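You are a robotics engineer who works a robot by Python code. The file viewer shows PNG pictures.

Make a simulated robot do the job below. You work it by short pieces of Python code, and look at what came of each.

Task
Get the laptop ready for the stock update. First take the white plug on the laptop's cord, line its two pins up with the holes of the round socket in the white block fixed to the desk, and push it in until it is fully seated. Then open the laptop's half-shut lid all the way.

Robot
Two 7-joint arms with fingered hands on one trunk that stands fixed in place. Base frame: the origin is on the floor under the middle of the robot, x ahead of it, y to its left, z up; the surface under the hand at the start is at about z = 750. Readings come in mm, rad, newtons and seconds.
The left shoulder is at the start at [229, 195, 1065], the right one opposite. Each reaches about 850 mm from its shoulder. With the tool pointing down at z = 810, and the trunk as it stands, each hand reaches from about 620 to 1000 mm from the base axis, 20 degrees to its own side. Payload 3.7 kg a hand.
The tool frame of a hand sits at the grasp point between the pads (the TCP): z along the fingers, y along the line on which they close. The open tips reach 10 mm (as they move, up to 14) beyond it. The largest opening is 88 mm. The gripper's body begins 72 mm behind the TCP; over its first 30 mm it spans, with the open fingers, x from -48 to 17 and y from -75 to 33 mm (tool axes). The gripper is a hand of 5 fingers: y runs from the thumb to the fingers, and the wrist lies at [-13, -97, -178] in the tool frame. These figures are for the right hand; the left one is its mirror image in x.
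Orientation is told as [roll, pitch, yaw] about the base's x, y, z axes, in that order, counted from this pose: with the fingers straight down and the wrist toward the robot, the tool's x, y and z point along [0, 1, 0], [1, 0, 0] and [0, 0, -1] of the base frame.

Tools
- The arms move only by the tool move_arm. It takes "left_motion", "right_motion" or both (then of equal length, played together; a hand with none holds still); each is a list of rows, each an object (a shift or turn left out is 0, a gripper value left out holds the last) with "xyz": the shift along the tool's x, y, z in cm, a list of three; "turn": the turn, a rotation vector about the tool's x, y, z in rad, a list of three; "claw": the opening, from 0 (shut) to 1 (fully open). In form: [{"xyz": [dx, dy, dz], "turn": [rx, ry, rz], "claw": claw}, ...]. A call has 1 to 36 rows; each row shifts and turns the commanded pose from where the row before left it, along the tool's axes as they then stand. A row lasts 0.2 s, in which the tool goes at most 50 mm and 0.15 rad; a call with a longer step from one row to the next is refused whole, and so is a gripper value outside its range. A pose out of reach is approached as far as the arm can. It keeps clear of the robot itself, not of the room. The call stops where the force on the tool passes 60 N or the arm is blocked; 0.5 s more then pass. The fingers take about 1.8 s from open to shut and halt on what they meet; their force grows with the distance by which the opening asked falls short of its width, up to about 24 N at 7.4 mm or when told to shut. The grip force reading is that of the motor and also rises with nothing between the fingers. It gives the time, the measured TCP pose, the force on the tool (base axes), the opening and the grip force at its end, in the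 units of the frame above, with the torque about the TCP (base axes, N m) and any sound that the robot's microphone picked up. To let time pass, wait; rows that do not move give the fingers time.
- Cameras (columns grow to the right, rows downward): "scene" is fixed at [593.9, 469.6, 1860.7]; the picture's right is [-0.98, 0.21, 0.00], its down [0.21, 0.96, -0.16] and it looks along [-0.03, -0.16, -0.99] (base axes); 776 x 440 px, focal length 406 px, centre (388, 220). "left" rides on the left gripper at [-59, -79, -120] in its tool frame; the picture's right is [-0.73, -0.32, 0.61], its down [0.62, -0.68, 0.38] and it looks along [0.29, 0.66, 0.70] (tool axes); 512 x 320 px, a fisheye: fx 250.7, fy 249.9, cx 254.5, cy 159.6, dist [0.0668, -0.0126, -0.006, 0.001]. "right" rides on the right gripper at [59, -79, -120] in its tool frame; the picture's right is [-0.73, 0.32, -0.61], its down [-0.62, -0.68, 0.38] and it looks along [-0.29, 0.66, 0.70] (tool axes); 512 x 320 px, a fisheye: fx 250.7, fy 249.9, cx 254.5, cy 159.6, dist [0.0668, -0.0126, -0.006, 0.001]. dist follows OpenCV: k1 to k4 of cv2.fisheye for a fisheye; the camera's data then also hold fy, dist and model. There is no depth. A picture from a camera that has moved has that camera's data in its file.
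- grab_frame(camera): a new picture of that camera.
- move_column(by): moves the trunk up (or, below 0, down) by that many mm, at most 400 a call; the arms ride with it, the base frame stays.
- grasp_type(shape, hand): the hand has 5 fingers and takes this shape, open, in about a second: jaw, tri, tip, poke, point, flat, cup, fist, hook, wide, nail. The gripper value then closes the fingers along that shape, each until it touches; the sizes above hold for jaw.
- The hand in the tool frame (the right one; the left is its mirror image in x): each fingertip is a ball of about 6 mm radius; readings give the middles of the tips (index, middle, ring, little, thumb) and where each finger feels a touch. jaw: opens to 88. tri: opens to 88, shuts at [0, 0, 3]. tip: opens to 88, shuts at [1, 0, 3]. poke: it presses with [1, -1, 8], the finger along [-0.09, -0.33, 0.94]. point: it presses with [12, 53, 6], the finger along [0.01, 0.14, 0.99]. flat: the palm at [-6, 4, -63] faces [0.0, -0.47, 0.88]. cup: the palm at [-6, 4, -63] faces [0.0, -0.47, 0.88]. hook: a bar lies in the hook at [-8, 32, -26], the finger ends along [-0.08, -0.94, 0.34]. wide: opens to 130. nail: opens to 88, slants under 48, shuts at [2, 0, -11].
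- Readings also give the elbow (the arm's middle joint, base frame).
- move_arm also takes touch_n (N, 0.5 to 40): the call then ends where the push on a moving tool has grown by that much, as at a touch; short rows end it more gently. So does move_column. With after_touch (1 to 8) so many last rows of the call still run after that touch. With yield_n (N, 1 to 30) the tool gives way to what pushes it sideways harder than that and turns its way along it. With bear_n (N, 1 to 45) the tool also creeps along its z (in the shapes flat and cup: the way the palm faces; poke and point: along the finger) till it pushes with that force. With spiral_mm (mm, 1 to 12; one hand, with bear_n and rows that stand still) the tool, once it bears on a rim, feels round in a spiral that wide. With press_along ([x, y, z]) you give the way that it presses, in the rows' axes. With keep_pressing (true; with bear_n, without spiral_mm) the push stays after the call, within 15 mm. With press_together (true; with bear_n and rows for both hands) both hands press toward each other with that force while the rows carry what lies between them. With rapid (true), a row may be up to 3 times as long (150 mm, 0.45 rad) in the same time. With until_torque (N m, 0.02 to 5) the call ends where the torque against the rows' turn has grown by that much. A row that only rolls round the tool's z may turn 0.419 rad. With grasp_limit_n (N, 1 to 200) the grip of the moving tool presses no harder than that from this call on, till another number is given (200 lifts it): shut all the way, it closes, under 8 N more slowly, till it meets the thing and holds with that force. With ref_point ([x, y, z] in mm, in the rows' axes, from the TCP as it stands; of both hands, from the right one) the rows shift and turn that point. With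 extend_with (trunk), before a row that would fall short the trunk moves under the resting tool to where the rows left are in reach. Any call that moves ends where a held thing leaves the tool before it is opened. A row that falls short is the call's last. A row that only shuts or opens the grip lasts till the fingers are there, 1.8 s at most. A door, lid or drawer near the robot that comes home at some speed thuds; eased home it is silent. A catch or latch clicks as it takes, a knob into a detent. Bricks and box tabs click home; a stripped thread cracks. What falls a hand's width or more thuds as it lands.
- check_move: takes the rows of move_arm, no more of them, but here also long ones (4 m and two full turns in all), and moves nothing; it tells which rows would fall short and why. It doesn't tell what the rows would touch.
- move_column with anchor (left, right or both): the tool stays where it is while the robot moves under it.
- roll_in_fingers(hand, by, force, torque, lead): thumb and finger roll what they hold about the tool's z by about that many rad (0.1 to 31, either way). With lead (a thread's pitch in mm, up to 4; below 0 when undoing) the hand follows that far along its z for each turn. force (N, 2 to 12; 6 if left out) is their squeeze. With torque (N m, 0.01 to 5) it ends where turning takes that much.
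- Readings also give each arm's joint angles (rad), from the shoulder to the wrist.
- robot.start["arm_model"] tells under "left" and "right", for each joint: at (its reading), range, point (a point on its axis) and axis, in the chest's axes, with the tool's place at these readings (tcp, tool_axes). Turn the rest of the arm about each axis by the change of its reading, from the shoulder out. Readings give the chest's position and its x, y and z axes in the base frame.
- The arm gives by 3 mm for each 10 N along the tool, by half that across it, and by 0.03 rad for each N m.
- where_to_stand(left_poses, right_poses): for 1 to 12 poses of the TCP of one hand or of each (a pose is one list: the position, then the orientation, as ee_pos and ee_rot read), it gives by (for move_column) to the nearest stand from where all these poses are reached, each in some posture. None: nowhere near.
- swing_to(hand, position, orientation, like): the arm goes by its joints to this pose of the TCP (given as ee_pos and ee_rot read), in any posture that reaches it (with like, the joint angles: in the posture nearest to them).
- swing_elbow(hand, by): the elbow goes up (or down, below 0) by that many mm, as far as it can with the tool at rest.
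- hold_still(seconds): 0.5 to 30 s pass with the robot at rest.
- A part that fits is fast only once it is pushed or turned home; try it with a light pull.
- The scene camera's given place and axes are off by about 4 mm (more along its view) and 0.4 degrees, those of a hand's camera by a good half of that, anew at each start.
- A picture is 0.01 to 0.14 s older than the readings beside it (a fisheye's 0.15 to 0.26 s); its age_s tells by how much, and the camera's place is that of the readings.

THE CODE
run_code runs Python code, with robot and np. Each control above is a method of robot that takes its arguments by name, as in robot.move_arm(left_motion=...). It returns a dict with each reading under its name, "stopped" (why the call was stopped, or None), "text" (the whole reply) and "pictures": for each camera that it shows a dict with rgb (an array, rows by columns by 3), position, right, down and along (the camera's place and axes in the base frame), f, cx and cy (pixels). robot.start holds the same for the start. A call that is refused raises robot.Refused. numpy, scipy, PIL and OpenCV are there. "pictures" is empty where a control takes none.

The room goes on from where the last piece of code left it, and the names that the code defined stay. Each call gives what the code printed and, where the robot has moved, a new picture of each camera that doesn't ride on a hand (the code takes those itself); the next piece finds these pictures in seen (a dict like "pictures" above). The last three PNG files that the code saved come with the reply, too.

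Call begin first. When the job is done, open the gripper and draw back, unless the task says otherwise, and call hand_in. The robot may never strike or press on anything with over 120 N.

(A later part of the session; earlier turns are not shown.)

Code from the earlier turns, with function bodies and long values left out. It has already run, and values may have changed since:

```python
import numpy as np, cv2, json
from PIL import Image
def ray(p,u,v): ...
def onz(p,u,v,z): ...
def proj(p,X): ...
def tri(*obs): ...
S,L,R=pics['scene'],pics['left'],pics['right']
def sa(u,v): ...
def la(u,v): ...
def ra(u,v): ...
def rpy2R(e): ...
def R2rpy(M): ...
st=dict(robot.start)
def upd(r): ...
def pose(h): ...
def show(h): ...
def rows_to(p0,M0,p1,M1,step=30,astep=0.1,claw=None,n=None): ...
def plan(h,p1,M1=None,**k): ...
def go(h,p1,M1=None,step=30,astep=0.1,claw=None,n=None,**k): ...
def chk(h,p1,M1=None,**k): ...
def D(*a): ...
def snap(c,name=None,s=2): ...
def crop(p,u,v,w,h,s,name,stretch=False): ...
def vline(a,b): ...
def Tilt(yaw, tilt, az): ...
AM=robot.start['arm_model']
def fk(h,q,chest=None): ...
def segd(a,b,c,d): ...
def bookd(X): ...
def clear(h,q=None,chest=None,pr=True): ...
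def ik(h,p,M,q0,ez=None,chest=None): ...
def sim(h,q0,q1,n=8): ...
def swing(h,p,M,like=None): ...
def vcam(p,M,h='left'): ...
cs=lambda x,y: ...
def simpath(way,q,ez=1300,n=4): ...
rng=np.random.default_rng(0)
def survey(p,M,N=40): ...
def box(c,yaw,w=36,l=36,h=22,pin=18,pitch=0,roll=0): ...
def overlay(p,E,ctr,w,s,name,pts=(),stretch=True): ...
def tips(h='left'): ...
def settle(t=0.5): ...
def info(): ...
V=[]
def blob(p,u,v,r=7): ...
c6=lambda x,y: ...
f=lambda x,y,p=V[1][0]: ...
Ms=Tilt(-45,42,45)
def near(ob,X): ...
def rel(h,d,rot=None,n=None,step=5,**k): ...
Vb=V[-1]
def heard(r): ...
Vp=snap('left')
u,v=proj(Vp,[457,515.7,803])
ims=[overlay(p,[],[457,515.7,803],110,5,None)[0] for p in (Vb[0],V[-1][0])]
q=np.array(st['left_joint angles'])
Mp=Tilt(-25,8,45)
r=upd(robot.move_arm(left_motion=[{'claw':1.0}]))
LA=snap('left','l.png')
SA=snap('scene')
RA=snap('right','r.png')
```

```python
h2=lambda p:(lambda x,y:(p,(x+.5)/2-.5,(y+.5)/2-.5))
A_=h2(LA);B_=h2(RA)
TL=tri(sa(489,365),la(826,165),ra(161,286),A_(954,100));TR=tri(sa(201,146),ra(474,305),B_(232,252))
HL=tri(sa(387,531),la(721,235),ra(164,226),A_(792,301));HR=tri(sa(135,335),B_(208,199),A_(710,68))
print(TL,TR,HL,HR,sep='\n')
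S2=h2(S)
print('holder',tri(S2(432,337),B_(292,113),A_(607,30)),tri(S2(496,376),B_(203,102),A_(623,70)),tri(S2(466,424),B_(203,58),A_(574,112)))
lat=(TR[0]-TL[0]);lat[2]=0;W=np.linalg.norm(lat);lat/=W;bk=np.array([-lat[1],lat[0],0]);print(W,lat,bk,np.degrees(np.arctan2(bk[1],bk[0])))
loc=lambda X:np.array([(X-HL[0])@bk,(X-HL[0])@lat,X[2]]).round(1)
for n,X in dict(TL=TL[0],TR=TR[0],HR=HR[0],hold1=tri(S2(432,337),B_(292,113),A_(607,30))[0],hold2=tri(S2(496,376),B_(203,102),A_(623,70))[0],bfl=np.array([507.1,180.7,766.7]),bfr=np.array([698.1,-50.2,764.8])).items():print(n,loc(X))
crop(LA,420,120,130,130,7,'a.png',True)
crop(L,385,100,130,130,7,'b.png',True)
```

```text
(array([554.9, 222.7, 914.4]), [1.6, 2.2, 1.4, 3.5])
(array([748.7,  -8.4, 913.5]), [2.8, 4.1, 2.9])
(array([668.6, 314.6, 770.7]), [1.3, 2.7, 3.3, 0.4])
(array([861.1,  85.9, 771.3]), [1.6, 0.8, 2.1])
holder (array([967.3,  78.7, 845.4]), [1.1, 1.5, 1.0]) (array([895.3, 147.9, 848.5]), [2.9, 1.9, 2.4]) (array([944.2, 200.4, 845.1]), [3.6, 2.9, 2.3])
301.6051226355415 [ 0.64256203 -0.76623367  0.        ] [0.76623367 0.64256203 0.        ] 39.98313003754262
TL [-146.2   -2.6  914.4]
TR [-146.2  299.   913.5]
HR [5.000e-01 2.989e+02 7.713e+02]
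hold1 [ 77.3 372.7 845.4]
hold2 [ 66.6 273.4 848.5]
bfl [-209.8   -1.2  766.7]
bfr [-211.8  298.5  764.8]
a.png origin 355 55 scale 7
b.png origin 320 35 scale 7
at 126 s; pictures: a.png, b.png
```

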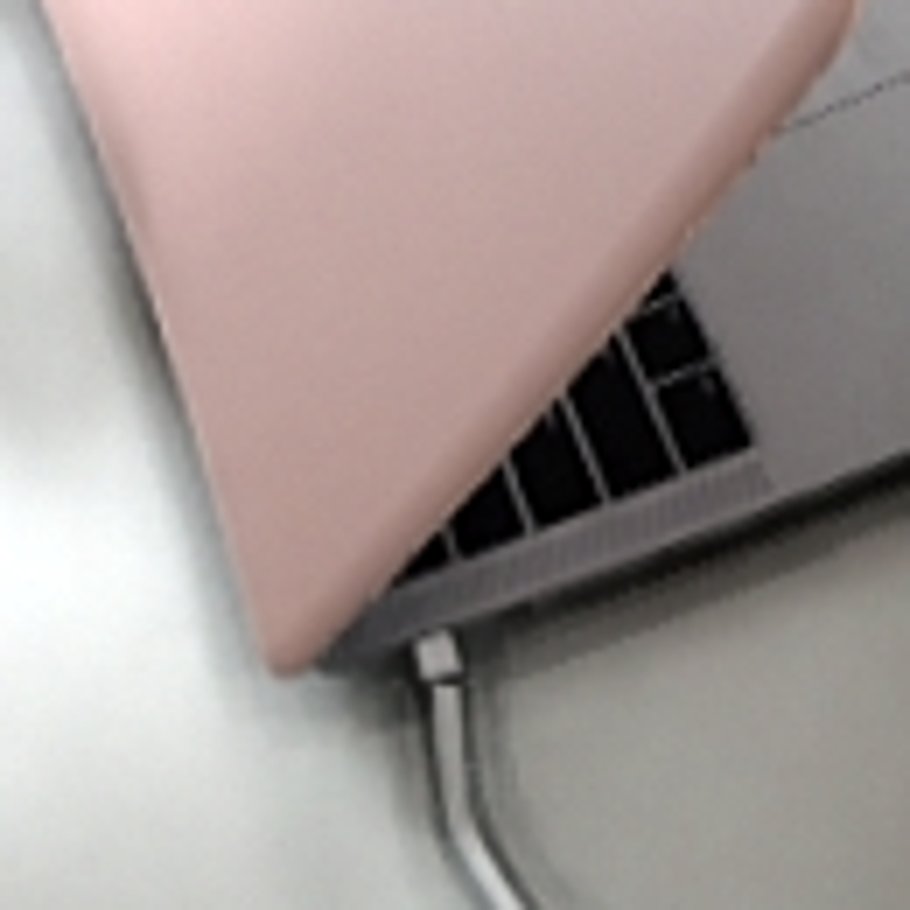

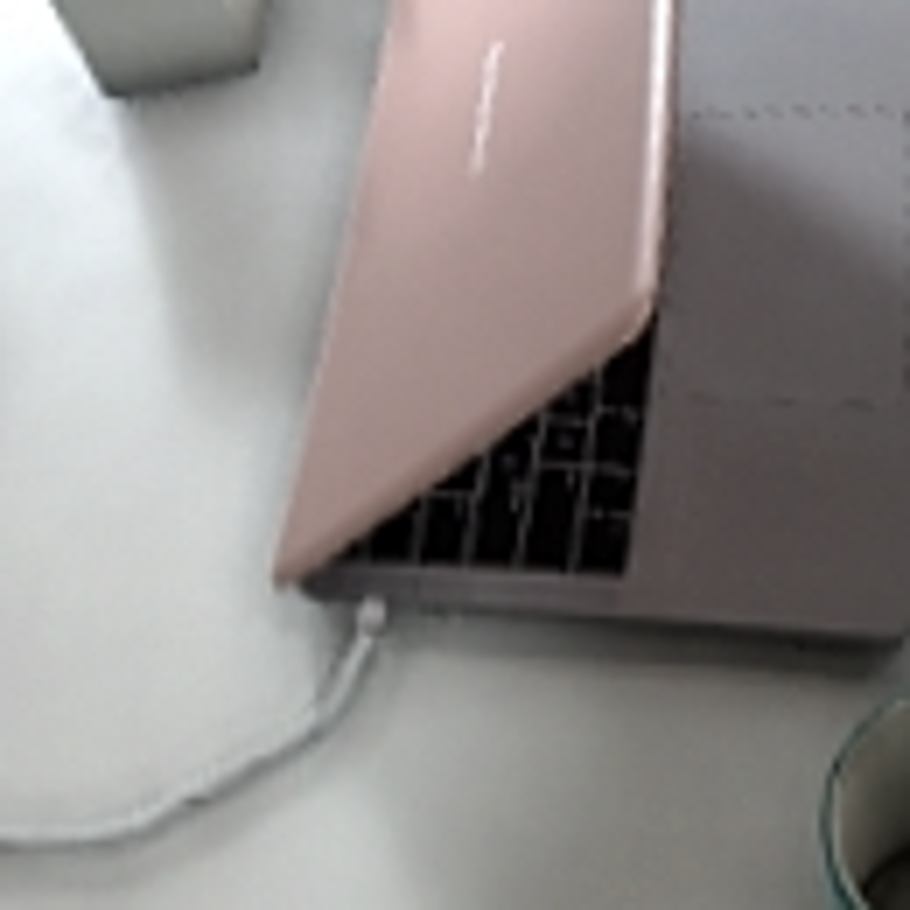

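```python
r=upd(robot.grasp_type(shape='point',hand='right'));print(st['right_fingertips'])
tipT=np.array(st['right_fingertips'][0])
H0=HL[0]-5*bk;H0[2]=768
def arc(phi,rad=192,la_=150,th=None):
    a=np.radians(phi);X=H0+la_*lat+rad*(-np.cos(a)*bk+np.array([0,0,np.sin(a)]))
    if th is None: th=np.interp(phi,[45,130],[60,42])
    M=Tilt(40,th,40);return X-M@tipT,M
q=np.array(st['right_joint angles']);print(q)
way=[(arc(36,260)[0]+[0,0,120],Tilt(20,30,40)),arc(36,260),arc(36),arc(60),arc(90),arc(110),arc(130),arc(140)]
p0,M0=pose('right');rows=[]
for p,M in way:
    q,e=ik('right',p,M,q);P,t,_,_=fk('right',q);print(p.round(),round(e,1),q.round(2),'elbow',P[3].round(),'wrist',P[5].round(),'cam',(p+M@[59,-79,-120]).round())
    rows+=rows_to(p0,M0,p,M,n=2);p0,M0=p,M
print(robot.check_move(right_motion=rows)['text'])
```

```text
[[12.4, 52.6, 1.0], [-8.7, -5.6, -46.5], [-20.9, -9.3, -47.0], [-31.9, -9.2, -51.0], [16.4, 26.7, -21.2]]
[ 2.55   0.815 -1.168  1.997 -1.71   1.812 -2.014]
[587.  34. 996.] 0.8 [ 2.23  0.59 -1.41  2.51 -2.58  1.51 -1.51] elbow [ 522. -356. 1070.] wrist [ 443.  -59. 1103.] cam [ 452.   29. 1073.]
[587.  34. 876.] 16.5 [ 0.65  0.42 -0.56  2.37 -2.86  0.42 -3.  ] elbow [ 252. -315.  754.] wrist [ 454. -120.  884.] cam [439. -13. 867.]
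[629.  70. 836.] 21.3 [ 0.77  0.36 -0.65  2.12 -2.86  0.29 -3.  ] elbow [ 289. -294.  752.] wrist [500. -88. 844.] cam [482.  23. 827.]
[673. 106. 891.] 17.3 [ 0.97  0.19 -0.65  2.07 -2.86  0.55 -3.  ] elbow [ 354. -242.  759.] wrist [541. -49. 910.] cam [525.  59. 890.]
[743. 165. 920.] 13.6 [ 1.23 -0.   -0.67  1.79 -2.86  0.7  -3.  ] elbow [ 430. -176.  799.] wrist [611.  16. 961.] cam [596. 118. 936.]
[791. 205. 911.] 10.6 [ 1.38 -0.11 -0.69  1.5  -2.86  0.66 -3.  ] elbow [ 464. -138.  834.] wrist [659.  61. 966.] cam [645. 160. 937.]
[833. 241. 881.] 6.0 [ 1.5  -0.22 -0.72  1.15 -2.86  0.55 -3.  ] elbow [ 484. -102.  870.] wrist [701. 103. 949.] cam [689. 197. 917.]
[851. 256. 857.] 3.8 [ 1.55 -0.28 -0.73  0.94 -2.86  0.41 -3.  ] elbow [489. -84. 887.] wrist [717. 121. 925.] cam [707. 212. 893.]
right hand would fall short: row 3, 4, 5, 6, 7, 8, 9, 10, 11, 12, 13, 14, 15, 16 (row 3: joint 4 at its end (1 is at the shoulder); short by 60.0 mm and 0.314 rad; another posture of the arm reaches the last pose; with extend_with the robot looks for a place from which the rows are in reach)
right fingertips at the last pose, as now bent (base frame): [[874.0, 290.0, 890.0], [829.0, 227.0, 890.0], [834.0, 214.0, 891.0], [838.0, 205.0, 894.0], [845.0, 271.0, 893.0]]
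at 131 s; pictures: scene
```

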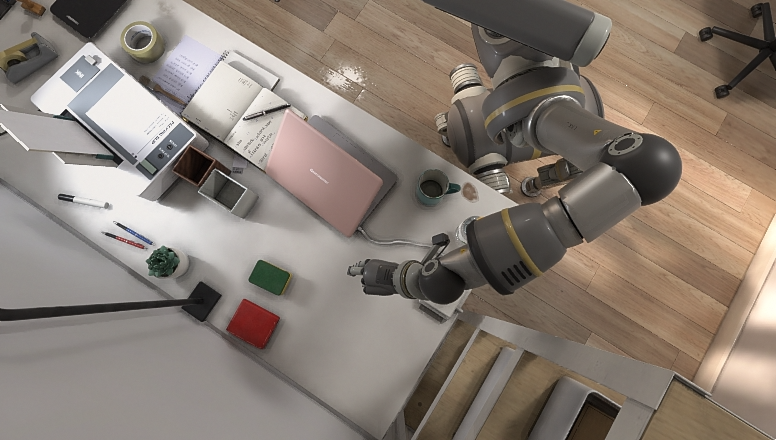

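```python
rg=np.array(AM['right']['range'])
def arcp(phi,rad=192,la_=170,th=None,yaw=40):
    a=np.radians(phi);X=H0+la_*lat+rad*(-np.cos(a)*bk+np.array([0,0,np.sin(a)]))
    if th is None: th=np.interp(phi,[45,130],[60,42])
    M=Tilt(yaw,th,40);return X-M@tipT,M
seq=[arcp(36,235),arcp(36),arcp(60),arcp(90),arcp(110),arcp(135)]
res=[]
for i in range(50):
    q0=rng.uniform(rg[:,0],rg[:,1]);q0[3]=2.2
    q,e=ik('right',*seq[0],q0)
    if e>1:continue
    qs=[q];es=[]
    for p,M in seq[1:]:
        q,e=ik('right',p,M,q);qs.append(q);es.append(e)
    qs=np.array(qs);mg=np.minimum(qs-rg[:,0],rg[:,1]-qs)[:,[0,1,2,4,5,6]].min()
    if max(es)<1:res.append((mg,qs))
res.sort(key=lambda a:-a[0])
for mg,qs in res[:16]:print(round(mg,2),qs[0].round(2),qs[-1].round(2),fk('right',qs[0])[0][3].round(),fk('right',qs[3])[0][3].round(),fk('right',qs[-1])[0][3].round())
```

```text
0.37 [ 1.28  0.77 -1.29  2.28 -0.85 -0.68  1.58] [ 1.94 -0.03 -1.51  1.04  0.01 -0.39  1.33] [ 388. -406.  860.] [ 527. -284.  942.] [ 547. -154.  972.]
0.35 [ 1.05  0.69 -1.04  2.28 -0.72 -0.53  1.33] [ 1.84 -0.05 -1.34  1.04  0.09 -0.39  1.06] [ 348. -388.  820.] [ 509. -273.  901.] [ 539. -151.  947.]
0.34 [ 0.93  0.63 -0.9   2.28 -0.59 -0.46  1.13] [ 1.78 -0.07 -1.22  1.04  0.14 -0.4   0.88] [ 324. -372.  798.] [ 496. -262.  875.] [ 531. -145.  931.]
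0.3 [ 0.81  0.54 -0.76  2.28 -0.36 -0.39  0.82] [ 1.69 -0.11 -1.05  1.04  0.2  -0.42  0.63] [ 297. -348.  776.] [ 475. -240.  844.] [ 519. -134.  911.]
0.27 [ 0.77  0.49 -0.7   2.28 -0.22 -0.37  0.65] [ 1.65 -0.13 -0.96  1.04  0.23 -0.43  0.49] [ 285. -335.  767.] [ 463. -225.  828.] [ 511. -126.  900.]
0.24 [ 0.73  0.46 -0.66  2.28 -0.12 -0.36  0.52] [ 1.61 -0.16 -0.89  1.04  0.25 -0.44  0.38] [ 276. -325.  761.] [ 453. -212.  818.] [ 505. -119.  893.]
0.21 [ 0.7   0.42 -0.62  2.28  0.   -0.36  0.36] [ 1.57 -0.19 -0.8   1.04  0.26 -0.46  0.26] [ 267. -314.  755.] [ 441. -196.  807.] [ 498. -110.  886.]
0.17 [ 0.67  0.38 -0.58  2.28  0.12 -0.36  0.22] [ 1.54 -0.23 -0.72  1.04  0.28 -0.47  0.15] [ 259. -302.  750.] [ 430. -180.  799.] [ 490. -100.  880.]
0.16 [ 0.66  0.36 -0.57  2.28  0.15 -0.37  0.17] [ 1.53 -0.24 -0.69  1.04  0.28 -0.48  0.11] [ 256. -299.  749.] [ 426. -174.  796.] [488. -97. 878.]
0.16 [ 0.66  0.36 -0.57  2.28  0.16 -0.37  0.16] [ 1.53 -0.24 -0.69  1.04  0.28 -0.48  0.1 ] [ 255. -297.  748.] [ 425. -172.  796.] [487. -96. 878.]
0.02 [ 0.57  0.2  -0.44  2.28  0.53 -0.44 -0.32] [ 1.44 -0.38 -0.41  1.04  0.3  -0.53 -0.25] [ 226. -248.  735.] [ 387. -108.  784.] [463. -60. 868.]
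0.0 [ 0.49 -0.01 -0.31  2.28  0.78 -0.58 -0.71] [ 1.43 -0.4  -0.38  1.04  0.3  -0.53 -0.29] [ 200. -183.  733.] [361. -57. 791.] [460. -55. 868.]
0.0 [ 0.49 -0.   -0.31  2.28  0.78 -0.58 -0.7 ] [ 1.43 -0.4  -0.38  1.04  0.3  -0.53 -0.29] [ 201. -185.  733.] [361. -57. 791.] [460. -55. 868.]
0.0 [ 0.78  0.51 -0.72  2.28  2.86  0.38 -2.43] [ 2.41 -0.24 -2.45  1.04  2.85  0.49 -0.44] [ 289. -340.  770.] [ 545. -286. 1005.] [ 547.  -98. 1100.]
0.0 [ 1.51  0.79 -1.54  2.28  2.23  0.81 -1.4 ] [ 2.41 -0.24 -2.45  1.04  2.85  0.49 -0.44] [ 421. -411.  898.] [ 545. -286. 1005.] [ 547.  -98. 1100.]
0.0 [ 1.76  0.77 -1.82  2.28  2.21  0.96 -1.25] [ 2.41 -0.24 -2.45  1.04  2.85  0.49 -0.44] [ 456. -407.  941.] [ 548. -283. 1021.] [ 547.  -98. 1100.]
at 131 s; pictures: none, as the robot has not moved
```

```python
pS=np.array([640,-40,1000.]);MS=Tilt(40,55,40)
qv,e=ik('right',pS,MS,np.array([1.5,0.8,-1.3,2.28,-0.9,-0.75,1.6]),940);print(qv.round(2),e)
q0=np.array(st['right_joint angles'])
for s in np.linspace(0,1,9):
    P,t,M,_=fk('right',q0+(qv-q0)*s);print(round(s,2),'tcp',t.round(),'elbow',P[3].round(),'wrist',P[5].round(),'cam',(t+M@[59,-79,-120]).round())
```

```text
[ 1.49  0.98 -0.93  2.47  0.08 -0.67  1.13] 0.0021626614109406745
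0.0 tcp [ 642. -150. 1126.] elbow [ 461. -419. 1155.] wrist [ 546. -162. 1304.] cam [ 564.  -90. 1246.]
0.12 tcp [ 614.  -69. 1093.] elbow [ 466. -424. 1124.] wrist [ 555. -163. 1263.] cam [ 570.  -73. 1242.]
0.25 tcp [ 575.   -7. 1096.] elbow [ 466. -429. 1092.] wrist [ 560. -165. 1222.] cam [ 587.  -76. 1234.]
0.38 tcp [ 550.   26. 1122.] elbow [ 463. -434. 1062.] wrist [ 559. -167. 1183.] cam [ 610.  -91. 1204.]
0.5 tcp [ 554.   33. 1150.] elbow [ 455. -439. 1033.] wrist [ 554. -170. 1145.] cam [ 623. -106. 1148.]
0.62 tcp [ 581.   22. 1156.] elbow [ 444. -444. 1006.] wrist [ 544. -172. 1110.] cam [ 609. -110. 1081.]
0.75 tcp [ 615.    3. 1130.] elbow [ 429. -449.  981.] wrist [ 531. -174. 1077.] cam [ 569. -104. 1028.]
0.88 tcp [ 639.  -19. 1075.] elbow [ 412. -454.  959.] wrist [ 514. -177. 1048.] cam [ 522.  -94. 1005.]
1.0 tcp [ 640.  -40. 1000.] elbow [ 392. -459.  940.] wrist [ 494. -179. 1023.] cam [ 492.  -87. 1004.]
at 131 s; pictures: none, as the robot has not moved
```

```python
pS=np.array([680,-40,1010.])
qv,e=ik('right',pS,MS,np.array([1.5,0.8,-1.3,2.28,-0.5,-0.75,1.4]),930);print(qv.round(2),e)
r=upd(robot.swing_to(hand='right',position=[float(x) for x in pS],orientation=[float(x) for x in R2rpy(MS)],like=[float(x) for x in qv]));show('right');print(st['right_joint angles'],heard(r));info();print(st['chest position'])
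RB=snap('right','r.png')
```

```text
[ 1.5   0.9  -0.85  2.34  0.24 -0.61  0.97] 0.00184664739842617
right t 137.3 stopped None pos [679.2, -40.3, 1009.9] rot [ -0.1 -55.1  40.1] F [0.2, 0.2, 0.2] T [0.03, -0.01, 0.02] gap 0.0 gf 0.0 elbow [419.2, -464.8, 1025.2]
[1.998, 1.037, -1.433, 2.337, -0.138, -0.592, 1.559] []
   q [0.707, 2.569, -0.51, 1.89, 0.068, 0.548, 1.925] {'book': 146, 'bottle': 246, 'elbow': array([ 242.,  387., 1338.]), 'wrist': array([ 511.,  474., 1215.])}
[213.4, -0.3, 1077.7]
at 137 s; pictures: scene, r.png
```

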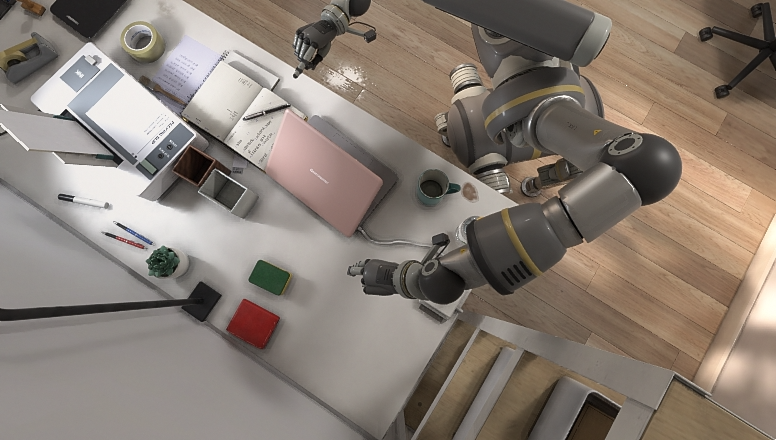

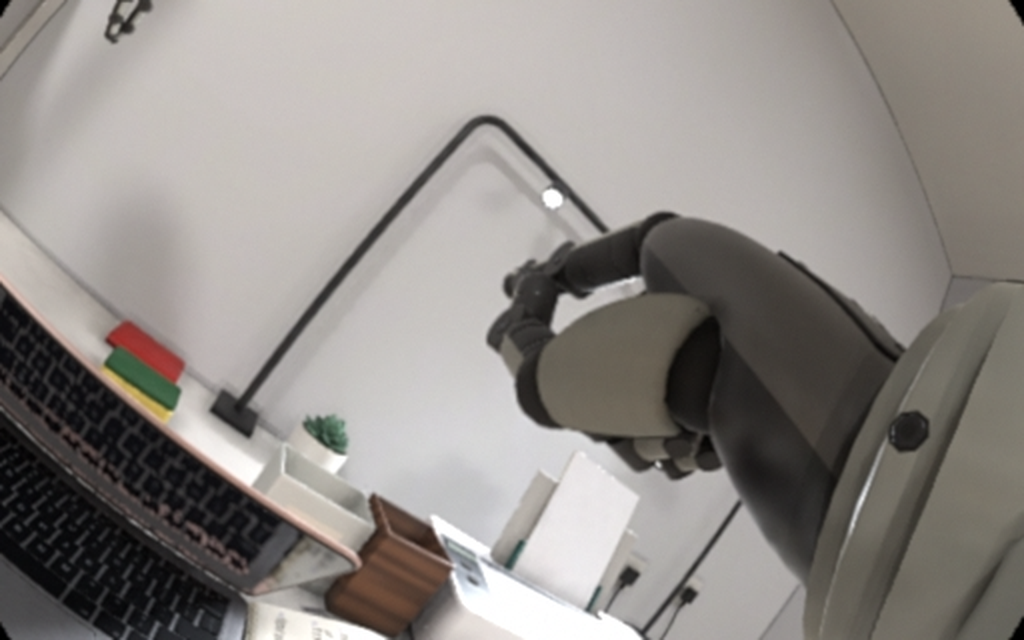

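```python
def tippose(back,z,th=60,la_=160):
    M=Tilt(40,th,40);X=H0+back*bk+la_*lat;X[2]=z;return X-M@tipT,M
def tiploc():
    X=tips('right')[0]-H0;b=X@bk;return dict(back=round(b,1),lat=round(X@lat,1),up=round(X[2],1),r=round(float(np.hypot(b,X[2])),1),phi=round(float(np.degrees(np.arctan2(X[2],-b))),1))
print(tiploc())
way=[tippose(-185,965),tippose(-190,890),arcp(37,192,160)]+[arcp(a,192,160) for a in (50,70,90,110,130,138)]
p0,M0=pose('right');rows=[]
for p,M in way:
    rows+=rows_to(p0,M0,p,M,n=3);p0,M0=p,M
txt=robot.check_move(right_motion=rows)['text'];print(txt)
if 'every row' in txt:
    for p,M in way[:3]:
        r=go('right',p,M,step=15,touch_n=4);print(st['right_joint angles'],tiploc(),heard(r))
        if r['stopped']:break
    RB=snap('right','r.png');LB=snap('left','l.png')
```

```text
{'back': np.float64(-184.9), 'lat': np.float64(268.0), 'up': np.float64(282.0), 'r': 337.2, 'phi': 56.8}
every row is in reach
right fingertips at the last pose, as now bent (base frame): [[878.0, 279.0, 894.0], [833.0, 216.0, 894.0], [838.0, 204.0, 895.0], [842.0, 194.0, 898.0], [849.0, 260.0, 896.0]]
right t 145.6 stopped None pos [615.2, 43.0, 919.9] rot [  0.3 -59.9  39.5] F [0.4, 1.3, -1.2] T [0.01, 0.03, 0.01] gap 0.0 gf 0.0 elbow [449.3, -402.8, 922.8]
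[1.637, 0.764, -1.51, 2.382, -0.649, -0.89, 1.592] {'back': np.float64(-183.8), 'lat': np.float64(163.3), 'up': np.float64(194.4), 'r': 267.6, 'phi': 46.6} []
right t 149.1 stopped None pos [608.2, 40.1, 844.1] rot [  0.3 -59.8  40. ] F [0.3, -0.3, -0.7] T [-0.02, 0.0, -0.02] gap 0.0 gf 0.2 elbow [417.8, -404.3, 886.0]
[1.463, 0.766, -1.553, 2.248, -0.969, -0.81, 1.763] {'back': np.float64(-191.1), 'lat': np.float64(160.8), 'up': np.float64(118.6), 'r': 224.9, 'phi': 31.8} []
right t 151.2 stopped None pos [635.8, 63.7, 840.8] rot [ -0.2 -60.   40.2] F [0.1, -1.2, -0.1] T [0.01, 0.0, 0.01] gap 0.0 gf 0.2 elbow [438.5, -377.9, 881.1]
[1.503, 0.67, -1.541, 2.138, -0.932, -0.798, 1.761] {'back': np.float64(-154.9), 'lat': np.float64(160.4), 'up': np.float64(115.3), 'r': 193.1, 'phi': 36.7} []
at 152 s; pictures: scene, r.png, l.png
```

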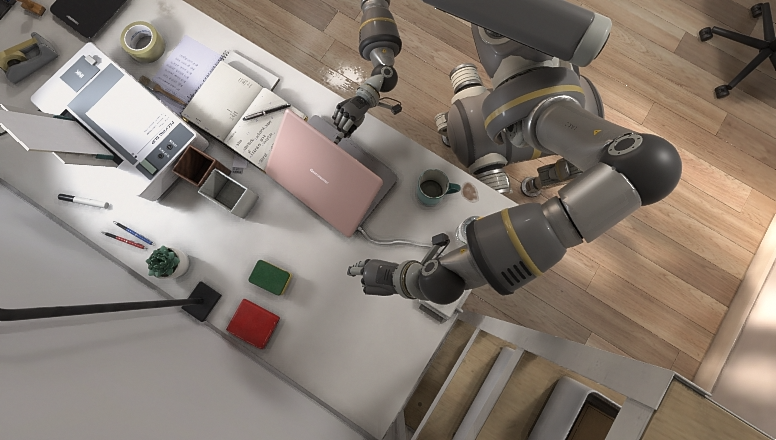

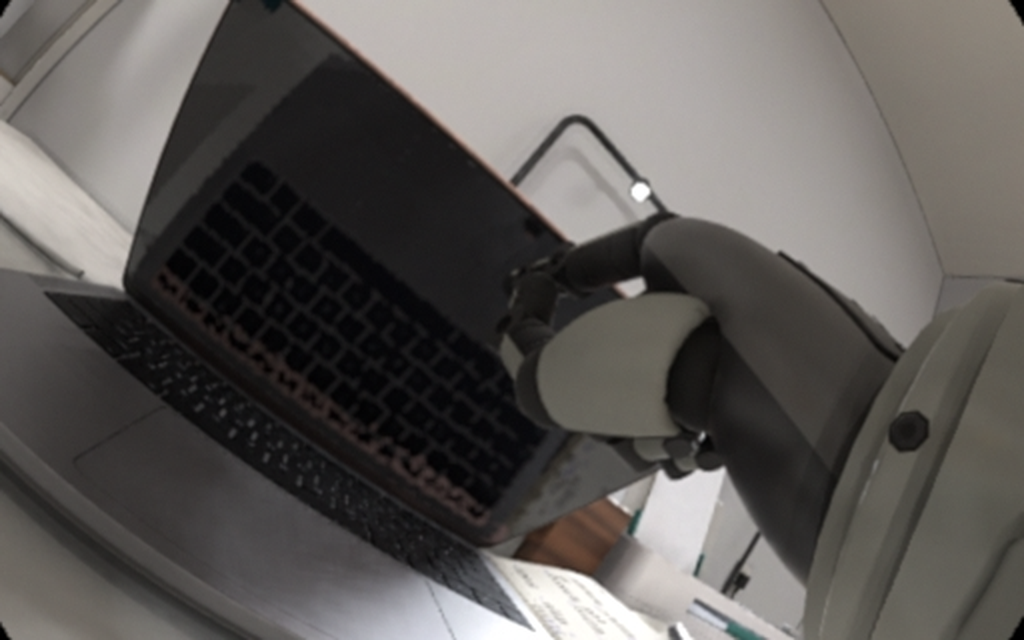

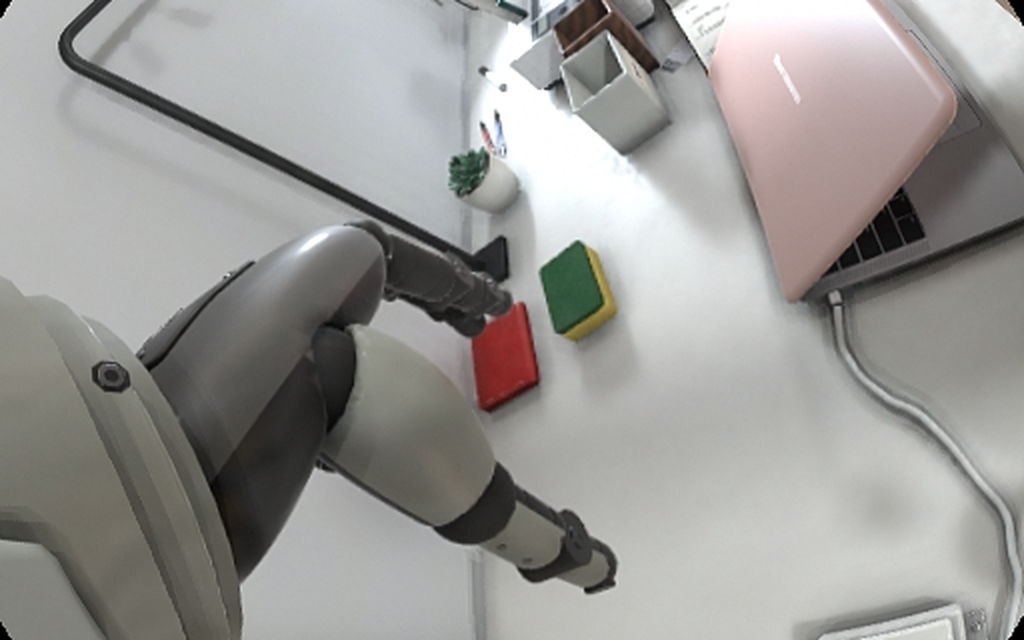

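```python
def sweep(a0,a1,da=2.0,rad=188,tn=10,la_=160):
    n=max(1,int(round(abs(a1-a0)/da)));p0,M0=pose('right');rows=[]
    for a in np.linspace(a0,a1,n+1)[1:]:
        p,M=arcp(a,rad,la_);rows+=rows_to(p0,M0,p,M,n=1);p0,M0=p,M
    r=upd(robot.move_arm(right_motion=rows,touch_n=tn))
    F=np.array(st['right_ft_force']);t=tiploc();a=np.radians(t['phi'])
    print({k:float(v) for k,v in t.items()},'Ft',round(F@bk*np.sin(a)+F[2]*np.cos(a),1),'Fr',round(-F@bk*np.cos(a)+F[2]*np.sin(a),1),r.get('right_touch'),r['stopped'],heard(r),st['right_elbow'])
    return r
for a in (37,43,49,55):
    r=sweep(a,a+6)
    if r['stopped']:break
RB=snap('right','r.png');LB=snap('left','l.png')
```

```text
{'back': -137.5, 'lat': 162.2, 'up': 126.0, 'r': 186.6, 'phi': 42.5} Ft -0.5 Fr -0.4 None None [] [447.7, -369.7, 882.9]
{'back': -126.8, 'lat': 162.5, 'up': 136.5, 'r': 186.3, 'phi': 47.1} Ft -3.7 Fr -1.6 [[9.0, 54.7, -1.6], None, None, None, None] None [] [464.8, -362.6, 892.7]
{'back': -111.3, 'lat': 160.5, 'up': 155.4, 'r': 191.1, 'phi': 54.4} Ft -3.7 Fr 0.4 [[7.7, 59.2, 4.6], None, None, None, None] None [] [476.5, -354.5, 903.6]
{'back': -89.7, 'lat': 161.5, 'up': 166.7, 'r': 189.3, 'phi': 61.7} Ft -1.7 Fr -0.1 [[9.4, 60.3, 2.9], None, None, None, None] None [] [493.4, -340.2, 918.8]
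at 160 s; pictures: scene, r.png, l.png
```

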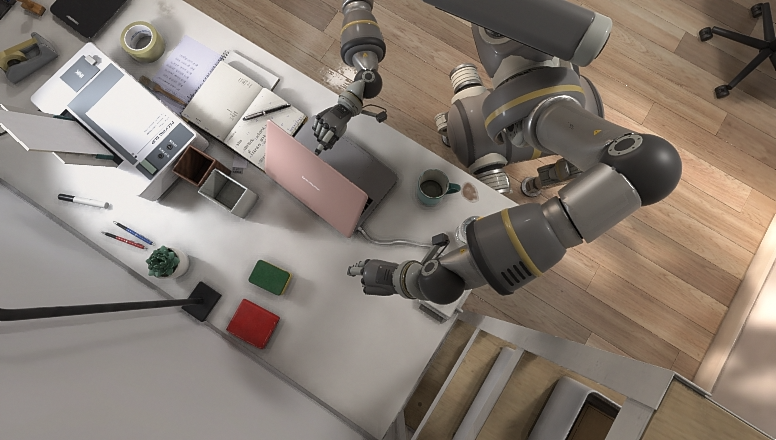

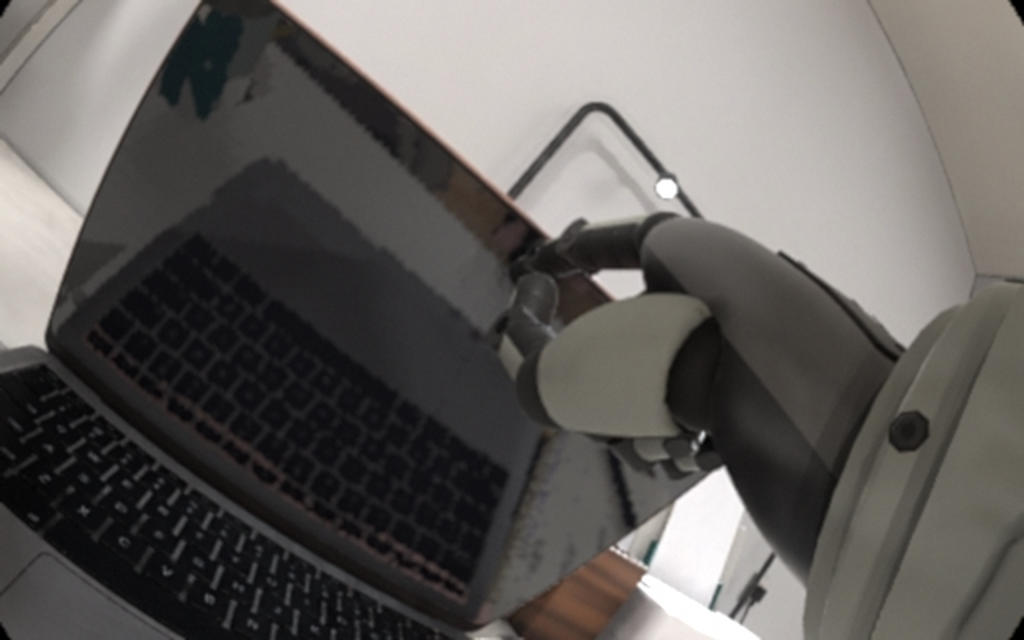

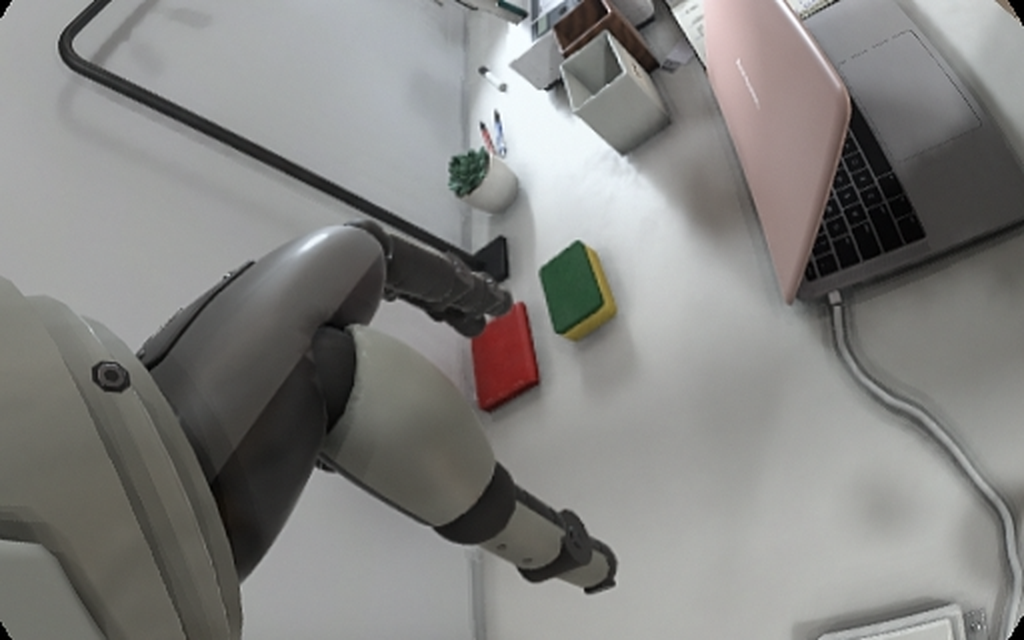

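```python
for a in (61,69,77,85,93):
    r=sweep(a,a+8,tn=5)
    if r['stopped']:break
settle();print(st['right_mean force'])
RB=snap('right','r.png');LB=snap('left','l.png')
```

```text
{'back': -68.1, 'lat': 161.7, 'up': 173.0, 'r': 186.0, 'phi': 68.5} Ft -1.9 Fr -0.2 [[7.6, 57.3, 4.5], None, None, None, None] None [] [507.1, -322.4, 932.0]
{'back': -44.6, 'lat': 161.9, 'up': 185.5, 'r': 190.8, 'phi': 76.5} Ft -1.7 Fr -1.1 [[8.6, 59.5, 4.7], None, None, None, None] None [] [515.8, -312.1, 945.0]
{'back': -17.3, 'lat': 162.0, 'up': 189.6, 'r': 190.4, 'phi': 84.8} Ft -2.8 Fr 0.1 [[8.0, 57.3, 3.8], None, None, None, None] None [] [530.2, -292.8, 961.1]
{'back': 10.0, 'lat': 159.4, 'up': 188.2, 'r': 188.4, 'phi': 93.0} Ft -1.3 Fr -0.3 [[8.8, 57.5, 4.4], None, None, None, None] None [] [538.6, -271.9, 961.7]
{'back': 34.3, 'lat': 159.7, 'up': 184.3, 'r': 187.5, 'phi': 100.5} Ft -1.6 Fr -0.7 [[8.4, 56.5, 5.2], None, None, None, None] None [] [548.0, -252.8, 980.7]
[-1.32, -0.9, -0.3]
at 171 s; pictures: scene, r.png, l.png
```

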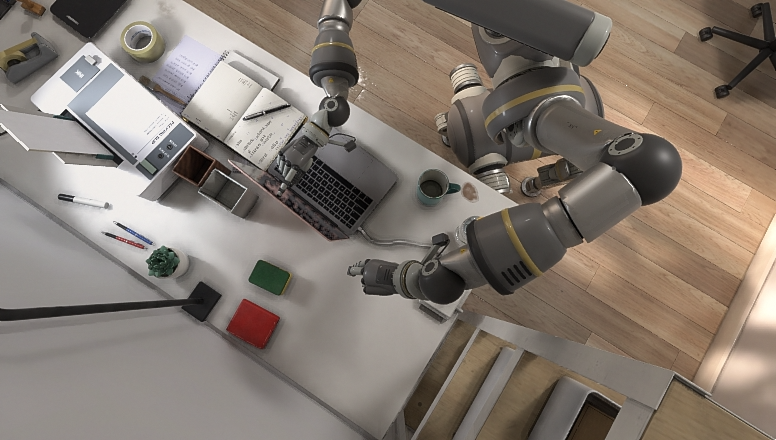

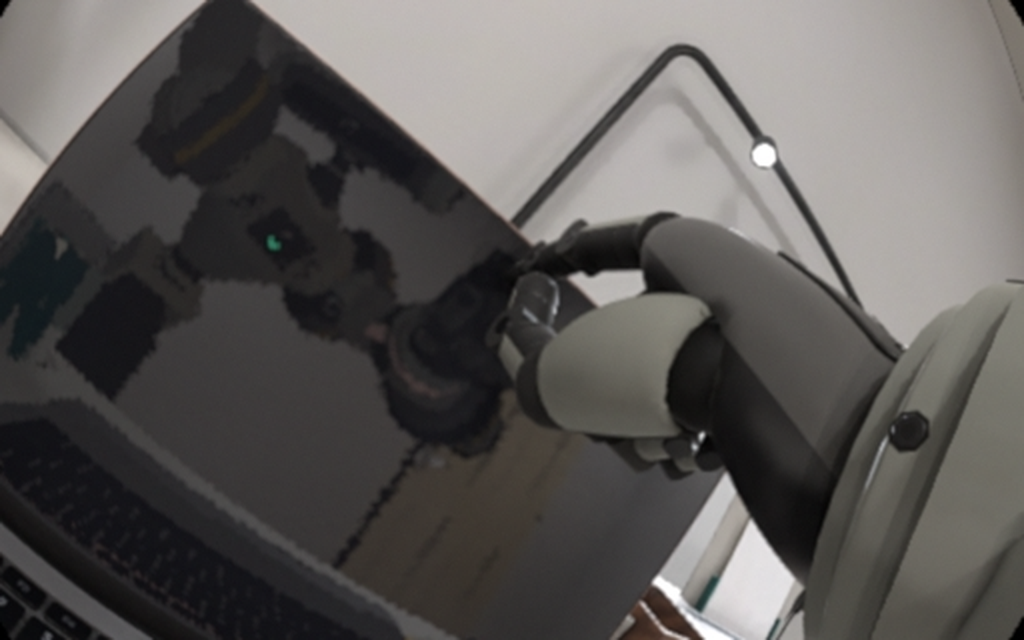

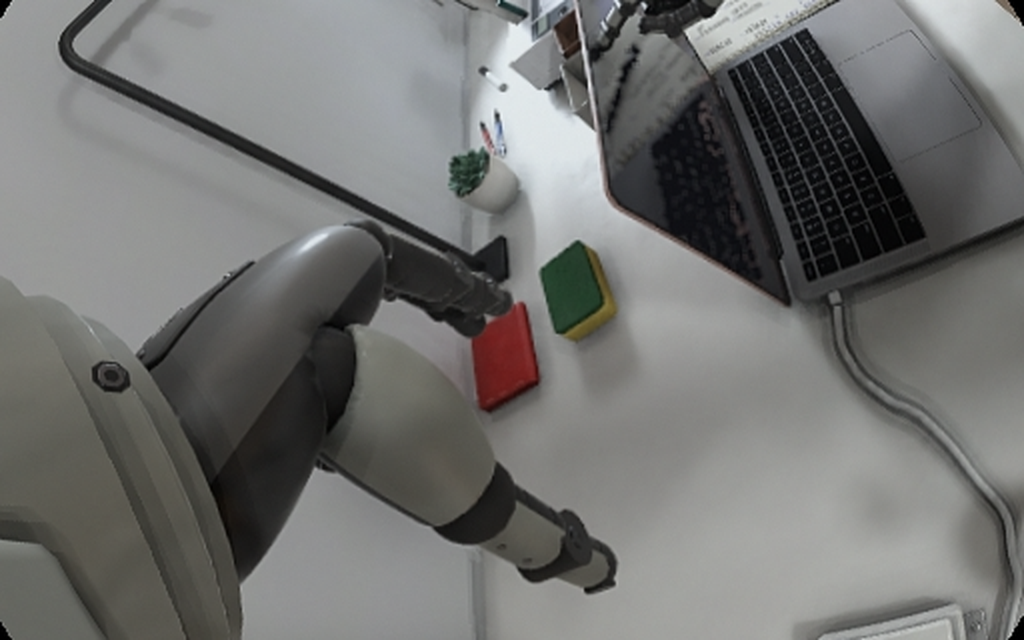

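```python
g=lambda p:p['rgb'].astype(np.float32).mean(2)
def shift(pa,pb,u0,v0,u1,v1,m=8):
    T=g(pa)[v0:v1,u0:u1];I=g(pb)[max(v0-m,0):v1+m,u0-m:u1+m]
    c=cv2.matchTemplate(I,T,cv2.TM_CCOEFF_NORMED);y,x=np.unravel_index(c.argmax(),c.shape)
    def sub(a,b,cc):return 0.5*(a-cc)/(a-2*b+cc)
    dx=sub(*c[y,x-1:x+2]) if 0<x<c.shape[1]-1 else 0;dy=sub(*c[y-1:y+2,x]) if 0<y<c.shape[0]-1 else 0
    return round(float(x+dx-m),2),round(float(y+dy-(v0-max(v0-m,0))),2),round(float(c.max()),2)
Lref=LB
def step(a,d=3):
    r=sweep(a,a+d,da=1.0,tn=4);settle();F=np.array(st['right_mean force']);b=np.radians(tiploc()['phi']);Ft=-(F@bk*np.sin(b)+F[2]*np.cos(b))
    Lx=snap('left');s1=shift(Lref,Lx,440,75,500,130);s2=shift(Lref,Lx,255,110,315,175)
    print('   mean Ft',round(Ft,2),'base',s1,'ref',s2);return r,Ft,np.hypot(s1[0]-s2[0],s1[1]-s2[1])
a=101
while a<122:
    r,Ft,s=step(a);a+=3
    if r['stopped'] or Ft>3.5 or s>0.8:break
print(a);LB=snap('left','l.png')
```

```text
{'back': 43.9, 'lat': 160.8, 'up': 182.0, 'r': 187.2, 'phi': 103.6} Ft -1.4 Fr 0.4 [[8.3, 57.2, 3.7], None, None, None, None] None [] [547.7, -249.2, 979.9]
   mean Ft 1.55 base (-0.1, 0.08, 0.99) ref (-0.11, 0.27, 0.98)
{'back': 55.5, 'lat': 160.1, 'up': 180.0, 'r': 188.4, 'phi': 107.1} Ft -1.0 Fr -0.7 [[8.5, 59.1, 4.1], None, None, None, None] None [] [552.0, -237.2, 979.4]
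   mean Ft 0.76 base (-0.11, 0.08, 0.99) ref (-0.18, 0.57, 0.87)
{'back': 61.8, 'lat': 162.5, 'up': 177.6, 'r': 188.1, 'phi': 109.2} Ft -1.1 Fr 0.8 [[9.3, 58.1, 4.0], None, None, None, None] None [] [549.8, -228.5, 983.2]
   mean Ft 1.4 base (-0.16, 0.13, 0.98) ref (-0.37, 0.76, 0.73)
{'back': 73.1, 'lat': 159.3, 'up': 174.3, 'r': 189.0, 'phi': 112.8} Ft -1.6 Fr 0.3 [[8.7, 58.3, 4.2], None, None, None, None] None [] [552.3, -220.6, 987.9]
   mean Ft 0.9 base (-0.1, 0.14, 0.96) ref (-0.27, 0.48, 0.59)
{'back': 83.4, 'lat': 161.1, 'up': 169.7, 'r': 189.1, 'phi': 116.2} Ft -1.7 Fr 0.6 [[8.3, 57.0, 4.7], None, None, None, None] None [] [554.1, -210.0, 989.3]
   mean Ft 0.51 base (-0.17, 0.15, 0.94) ref (-0.36, 0.17, 0.5)
{'back': 89.9, 'lat': 162.0, 'up': 168.2, 'r': 190.7, 'phi': 118.1} Ft -0.8 Fr -0.1 [[9.2, 58.5, 3.9], None, None, None, None] None [] [554.1, -204.8, 987.6]
   mean Ft 0.54 base (-0.17, 0.1, 0.93) ref (-0.47, -0.16, 0.42)
{'back': 100.8, 'lat': 160.5, 'up': 159.0, 'r': 188.3, 'phi': 122.4} Ft -1.4 Fr 1.3 [[9.0, 57.1, 4.1], None, None, None, None] None [] [550.1, -194.5, 985.2]
   mean Ft 0.84 base (-0.19, 0.08, 0.91) ref (-1.16, -2.82, 0.35)
122
at 186 s; pictures: scene, l.png
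```

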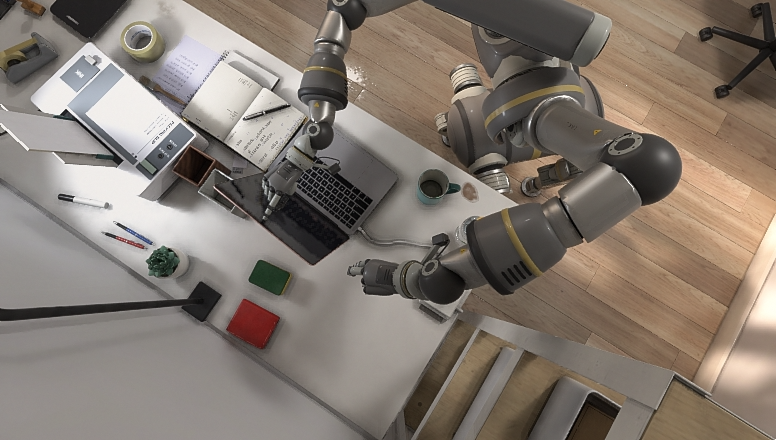

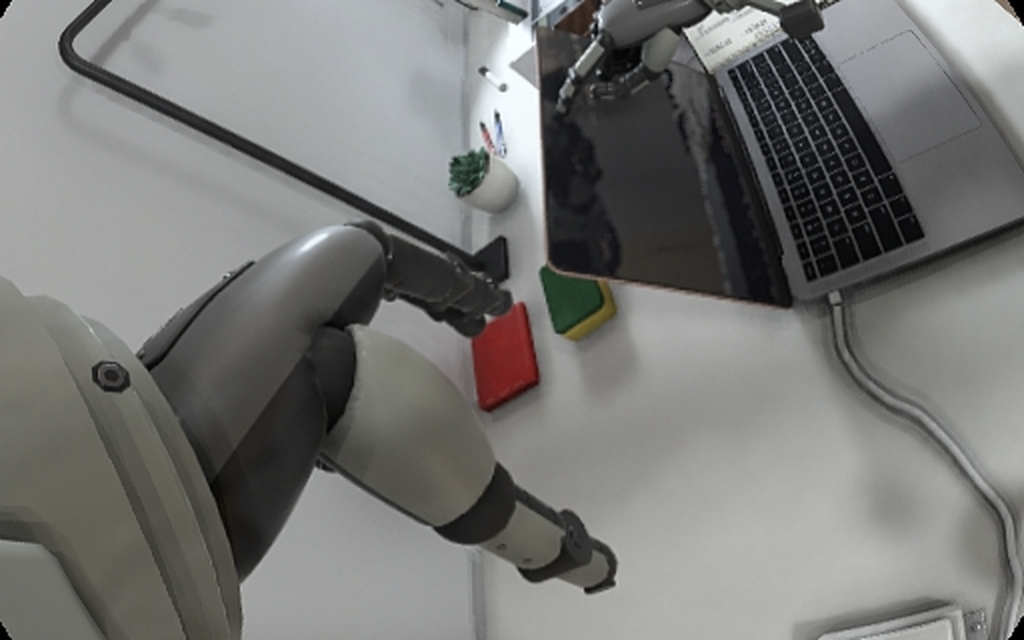

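```python
def step(a,d=1.5):
    r=sweep(a,a+d,da=0.75,tn=4);settle();F=np.array(st['right_mean force']);b=np.radians(tiploc()['phi']);Ft=-(F@bk*np.sin(b)+F[2]*np.cos(b))
    Lx=snap('left');s1=shift(Lref,Lx,440,75,500,130);s2=shift(Lref,Lx,222,72,260,108)
    print('   mean Ft',round(Ft,2),'base',s1,'ref',s2,'tip',st['right_fingertips'][0]);return r,Ft,np.hypot(s1[0]-s2[0],s1[1]-s2[1])
while a<129:
    r,Ft,s=step(a);a+=1.5
    if r['stopped'] or Ft>2.5 or s>0.8:break
print(a);LB=snap('left','l.png');SB=snap('scene')
Image.fromarray(np.hstack([p['rgb'][130:280,160:340] for p in (SA,SB)])).resize((1440,600),Image.BICUBIC).save('a.png')
```

```text
{'back': 101.9, 'lat': 161.5, 'up': 155.5, 'r': 186.0, 'phi': 123.2} Ft -0.8 Fr 0.3 [[10.0, 55.9, 4.8], None, None, None, None] None [] [554.4, -189.3, 988.6]
   mean Ft 0.6 base (-0.2, 0.06, 0.91) ref (-0.02, -0.01, 1.0) tip [11.1, 53.8, 0.5]
{'back': 107.8, 'lat': 161.0, 'up': 156.4, 'r': 190.0, 'phi': 124.6} Ft -0.5 Fr -0.8 [[9.6, 56.6, 4.8], None, None, None, None] None [] [553.7, -185.0, 986.8]
   mean Ft 0.5 base (-0.19, 0.03, 0.9) ref (-0.01, -0.01, 1.0) tip [11.1, 53.8, 0.5]
{'back': 113.8, 'lat': 162.5, 'up': 151.8, 'r': 189.7, 'phi': 126.9} Ft -0.9 Fr -0.8 [[12.0, 54.0, 5.3], None, None, None, None] None [] [552.8, -178.0, 990.3]
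   mean Ft 0.27 base (-0.16, 0.02, 0.9) ref (0.01, -0.0, 1.0) tip [12.3, 54.1, 0.1]
{'back': 115.1, 'lat': 161.1, 'up': 148.1, 'r': 187.6, 'phi': 127.9} Ft -0.7 Fr -1.4 [[10.0, 56.9, 4.5], None, None, None, None] None [] [554.7, -177.9, 987.0]
   mean Ft 0.65 base (-0.22, 0.05, 0.9) ref (-0.03, 0.01, 1.0) tip [12.1, 53.4, 0.7]
{'back': 119.7, 'lat': 162.0, 'up': 147.4, 'r': 189.9, 'phi': 129.1} Ft -2.0 Fr 0.1 [[10.9, 56.8, 4.1], None, None, None, None] None [] [554.5, -171.5, 990.4]
   mean Ft 1.01 base (-0.21, 0.0, 0.9) ref (0.0, -0.0, 1.0) tip [12.1, 52.6, -0.5]
129.5
at 197 s; pictures: scene, l.png, a.png
```

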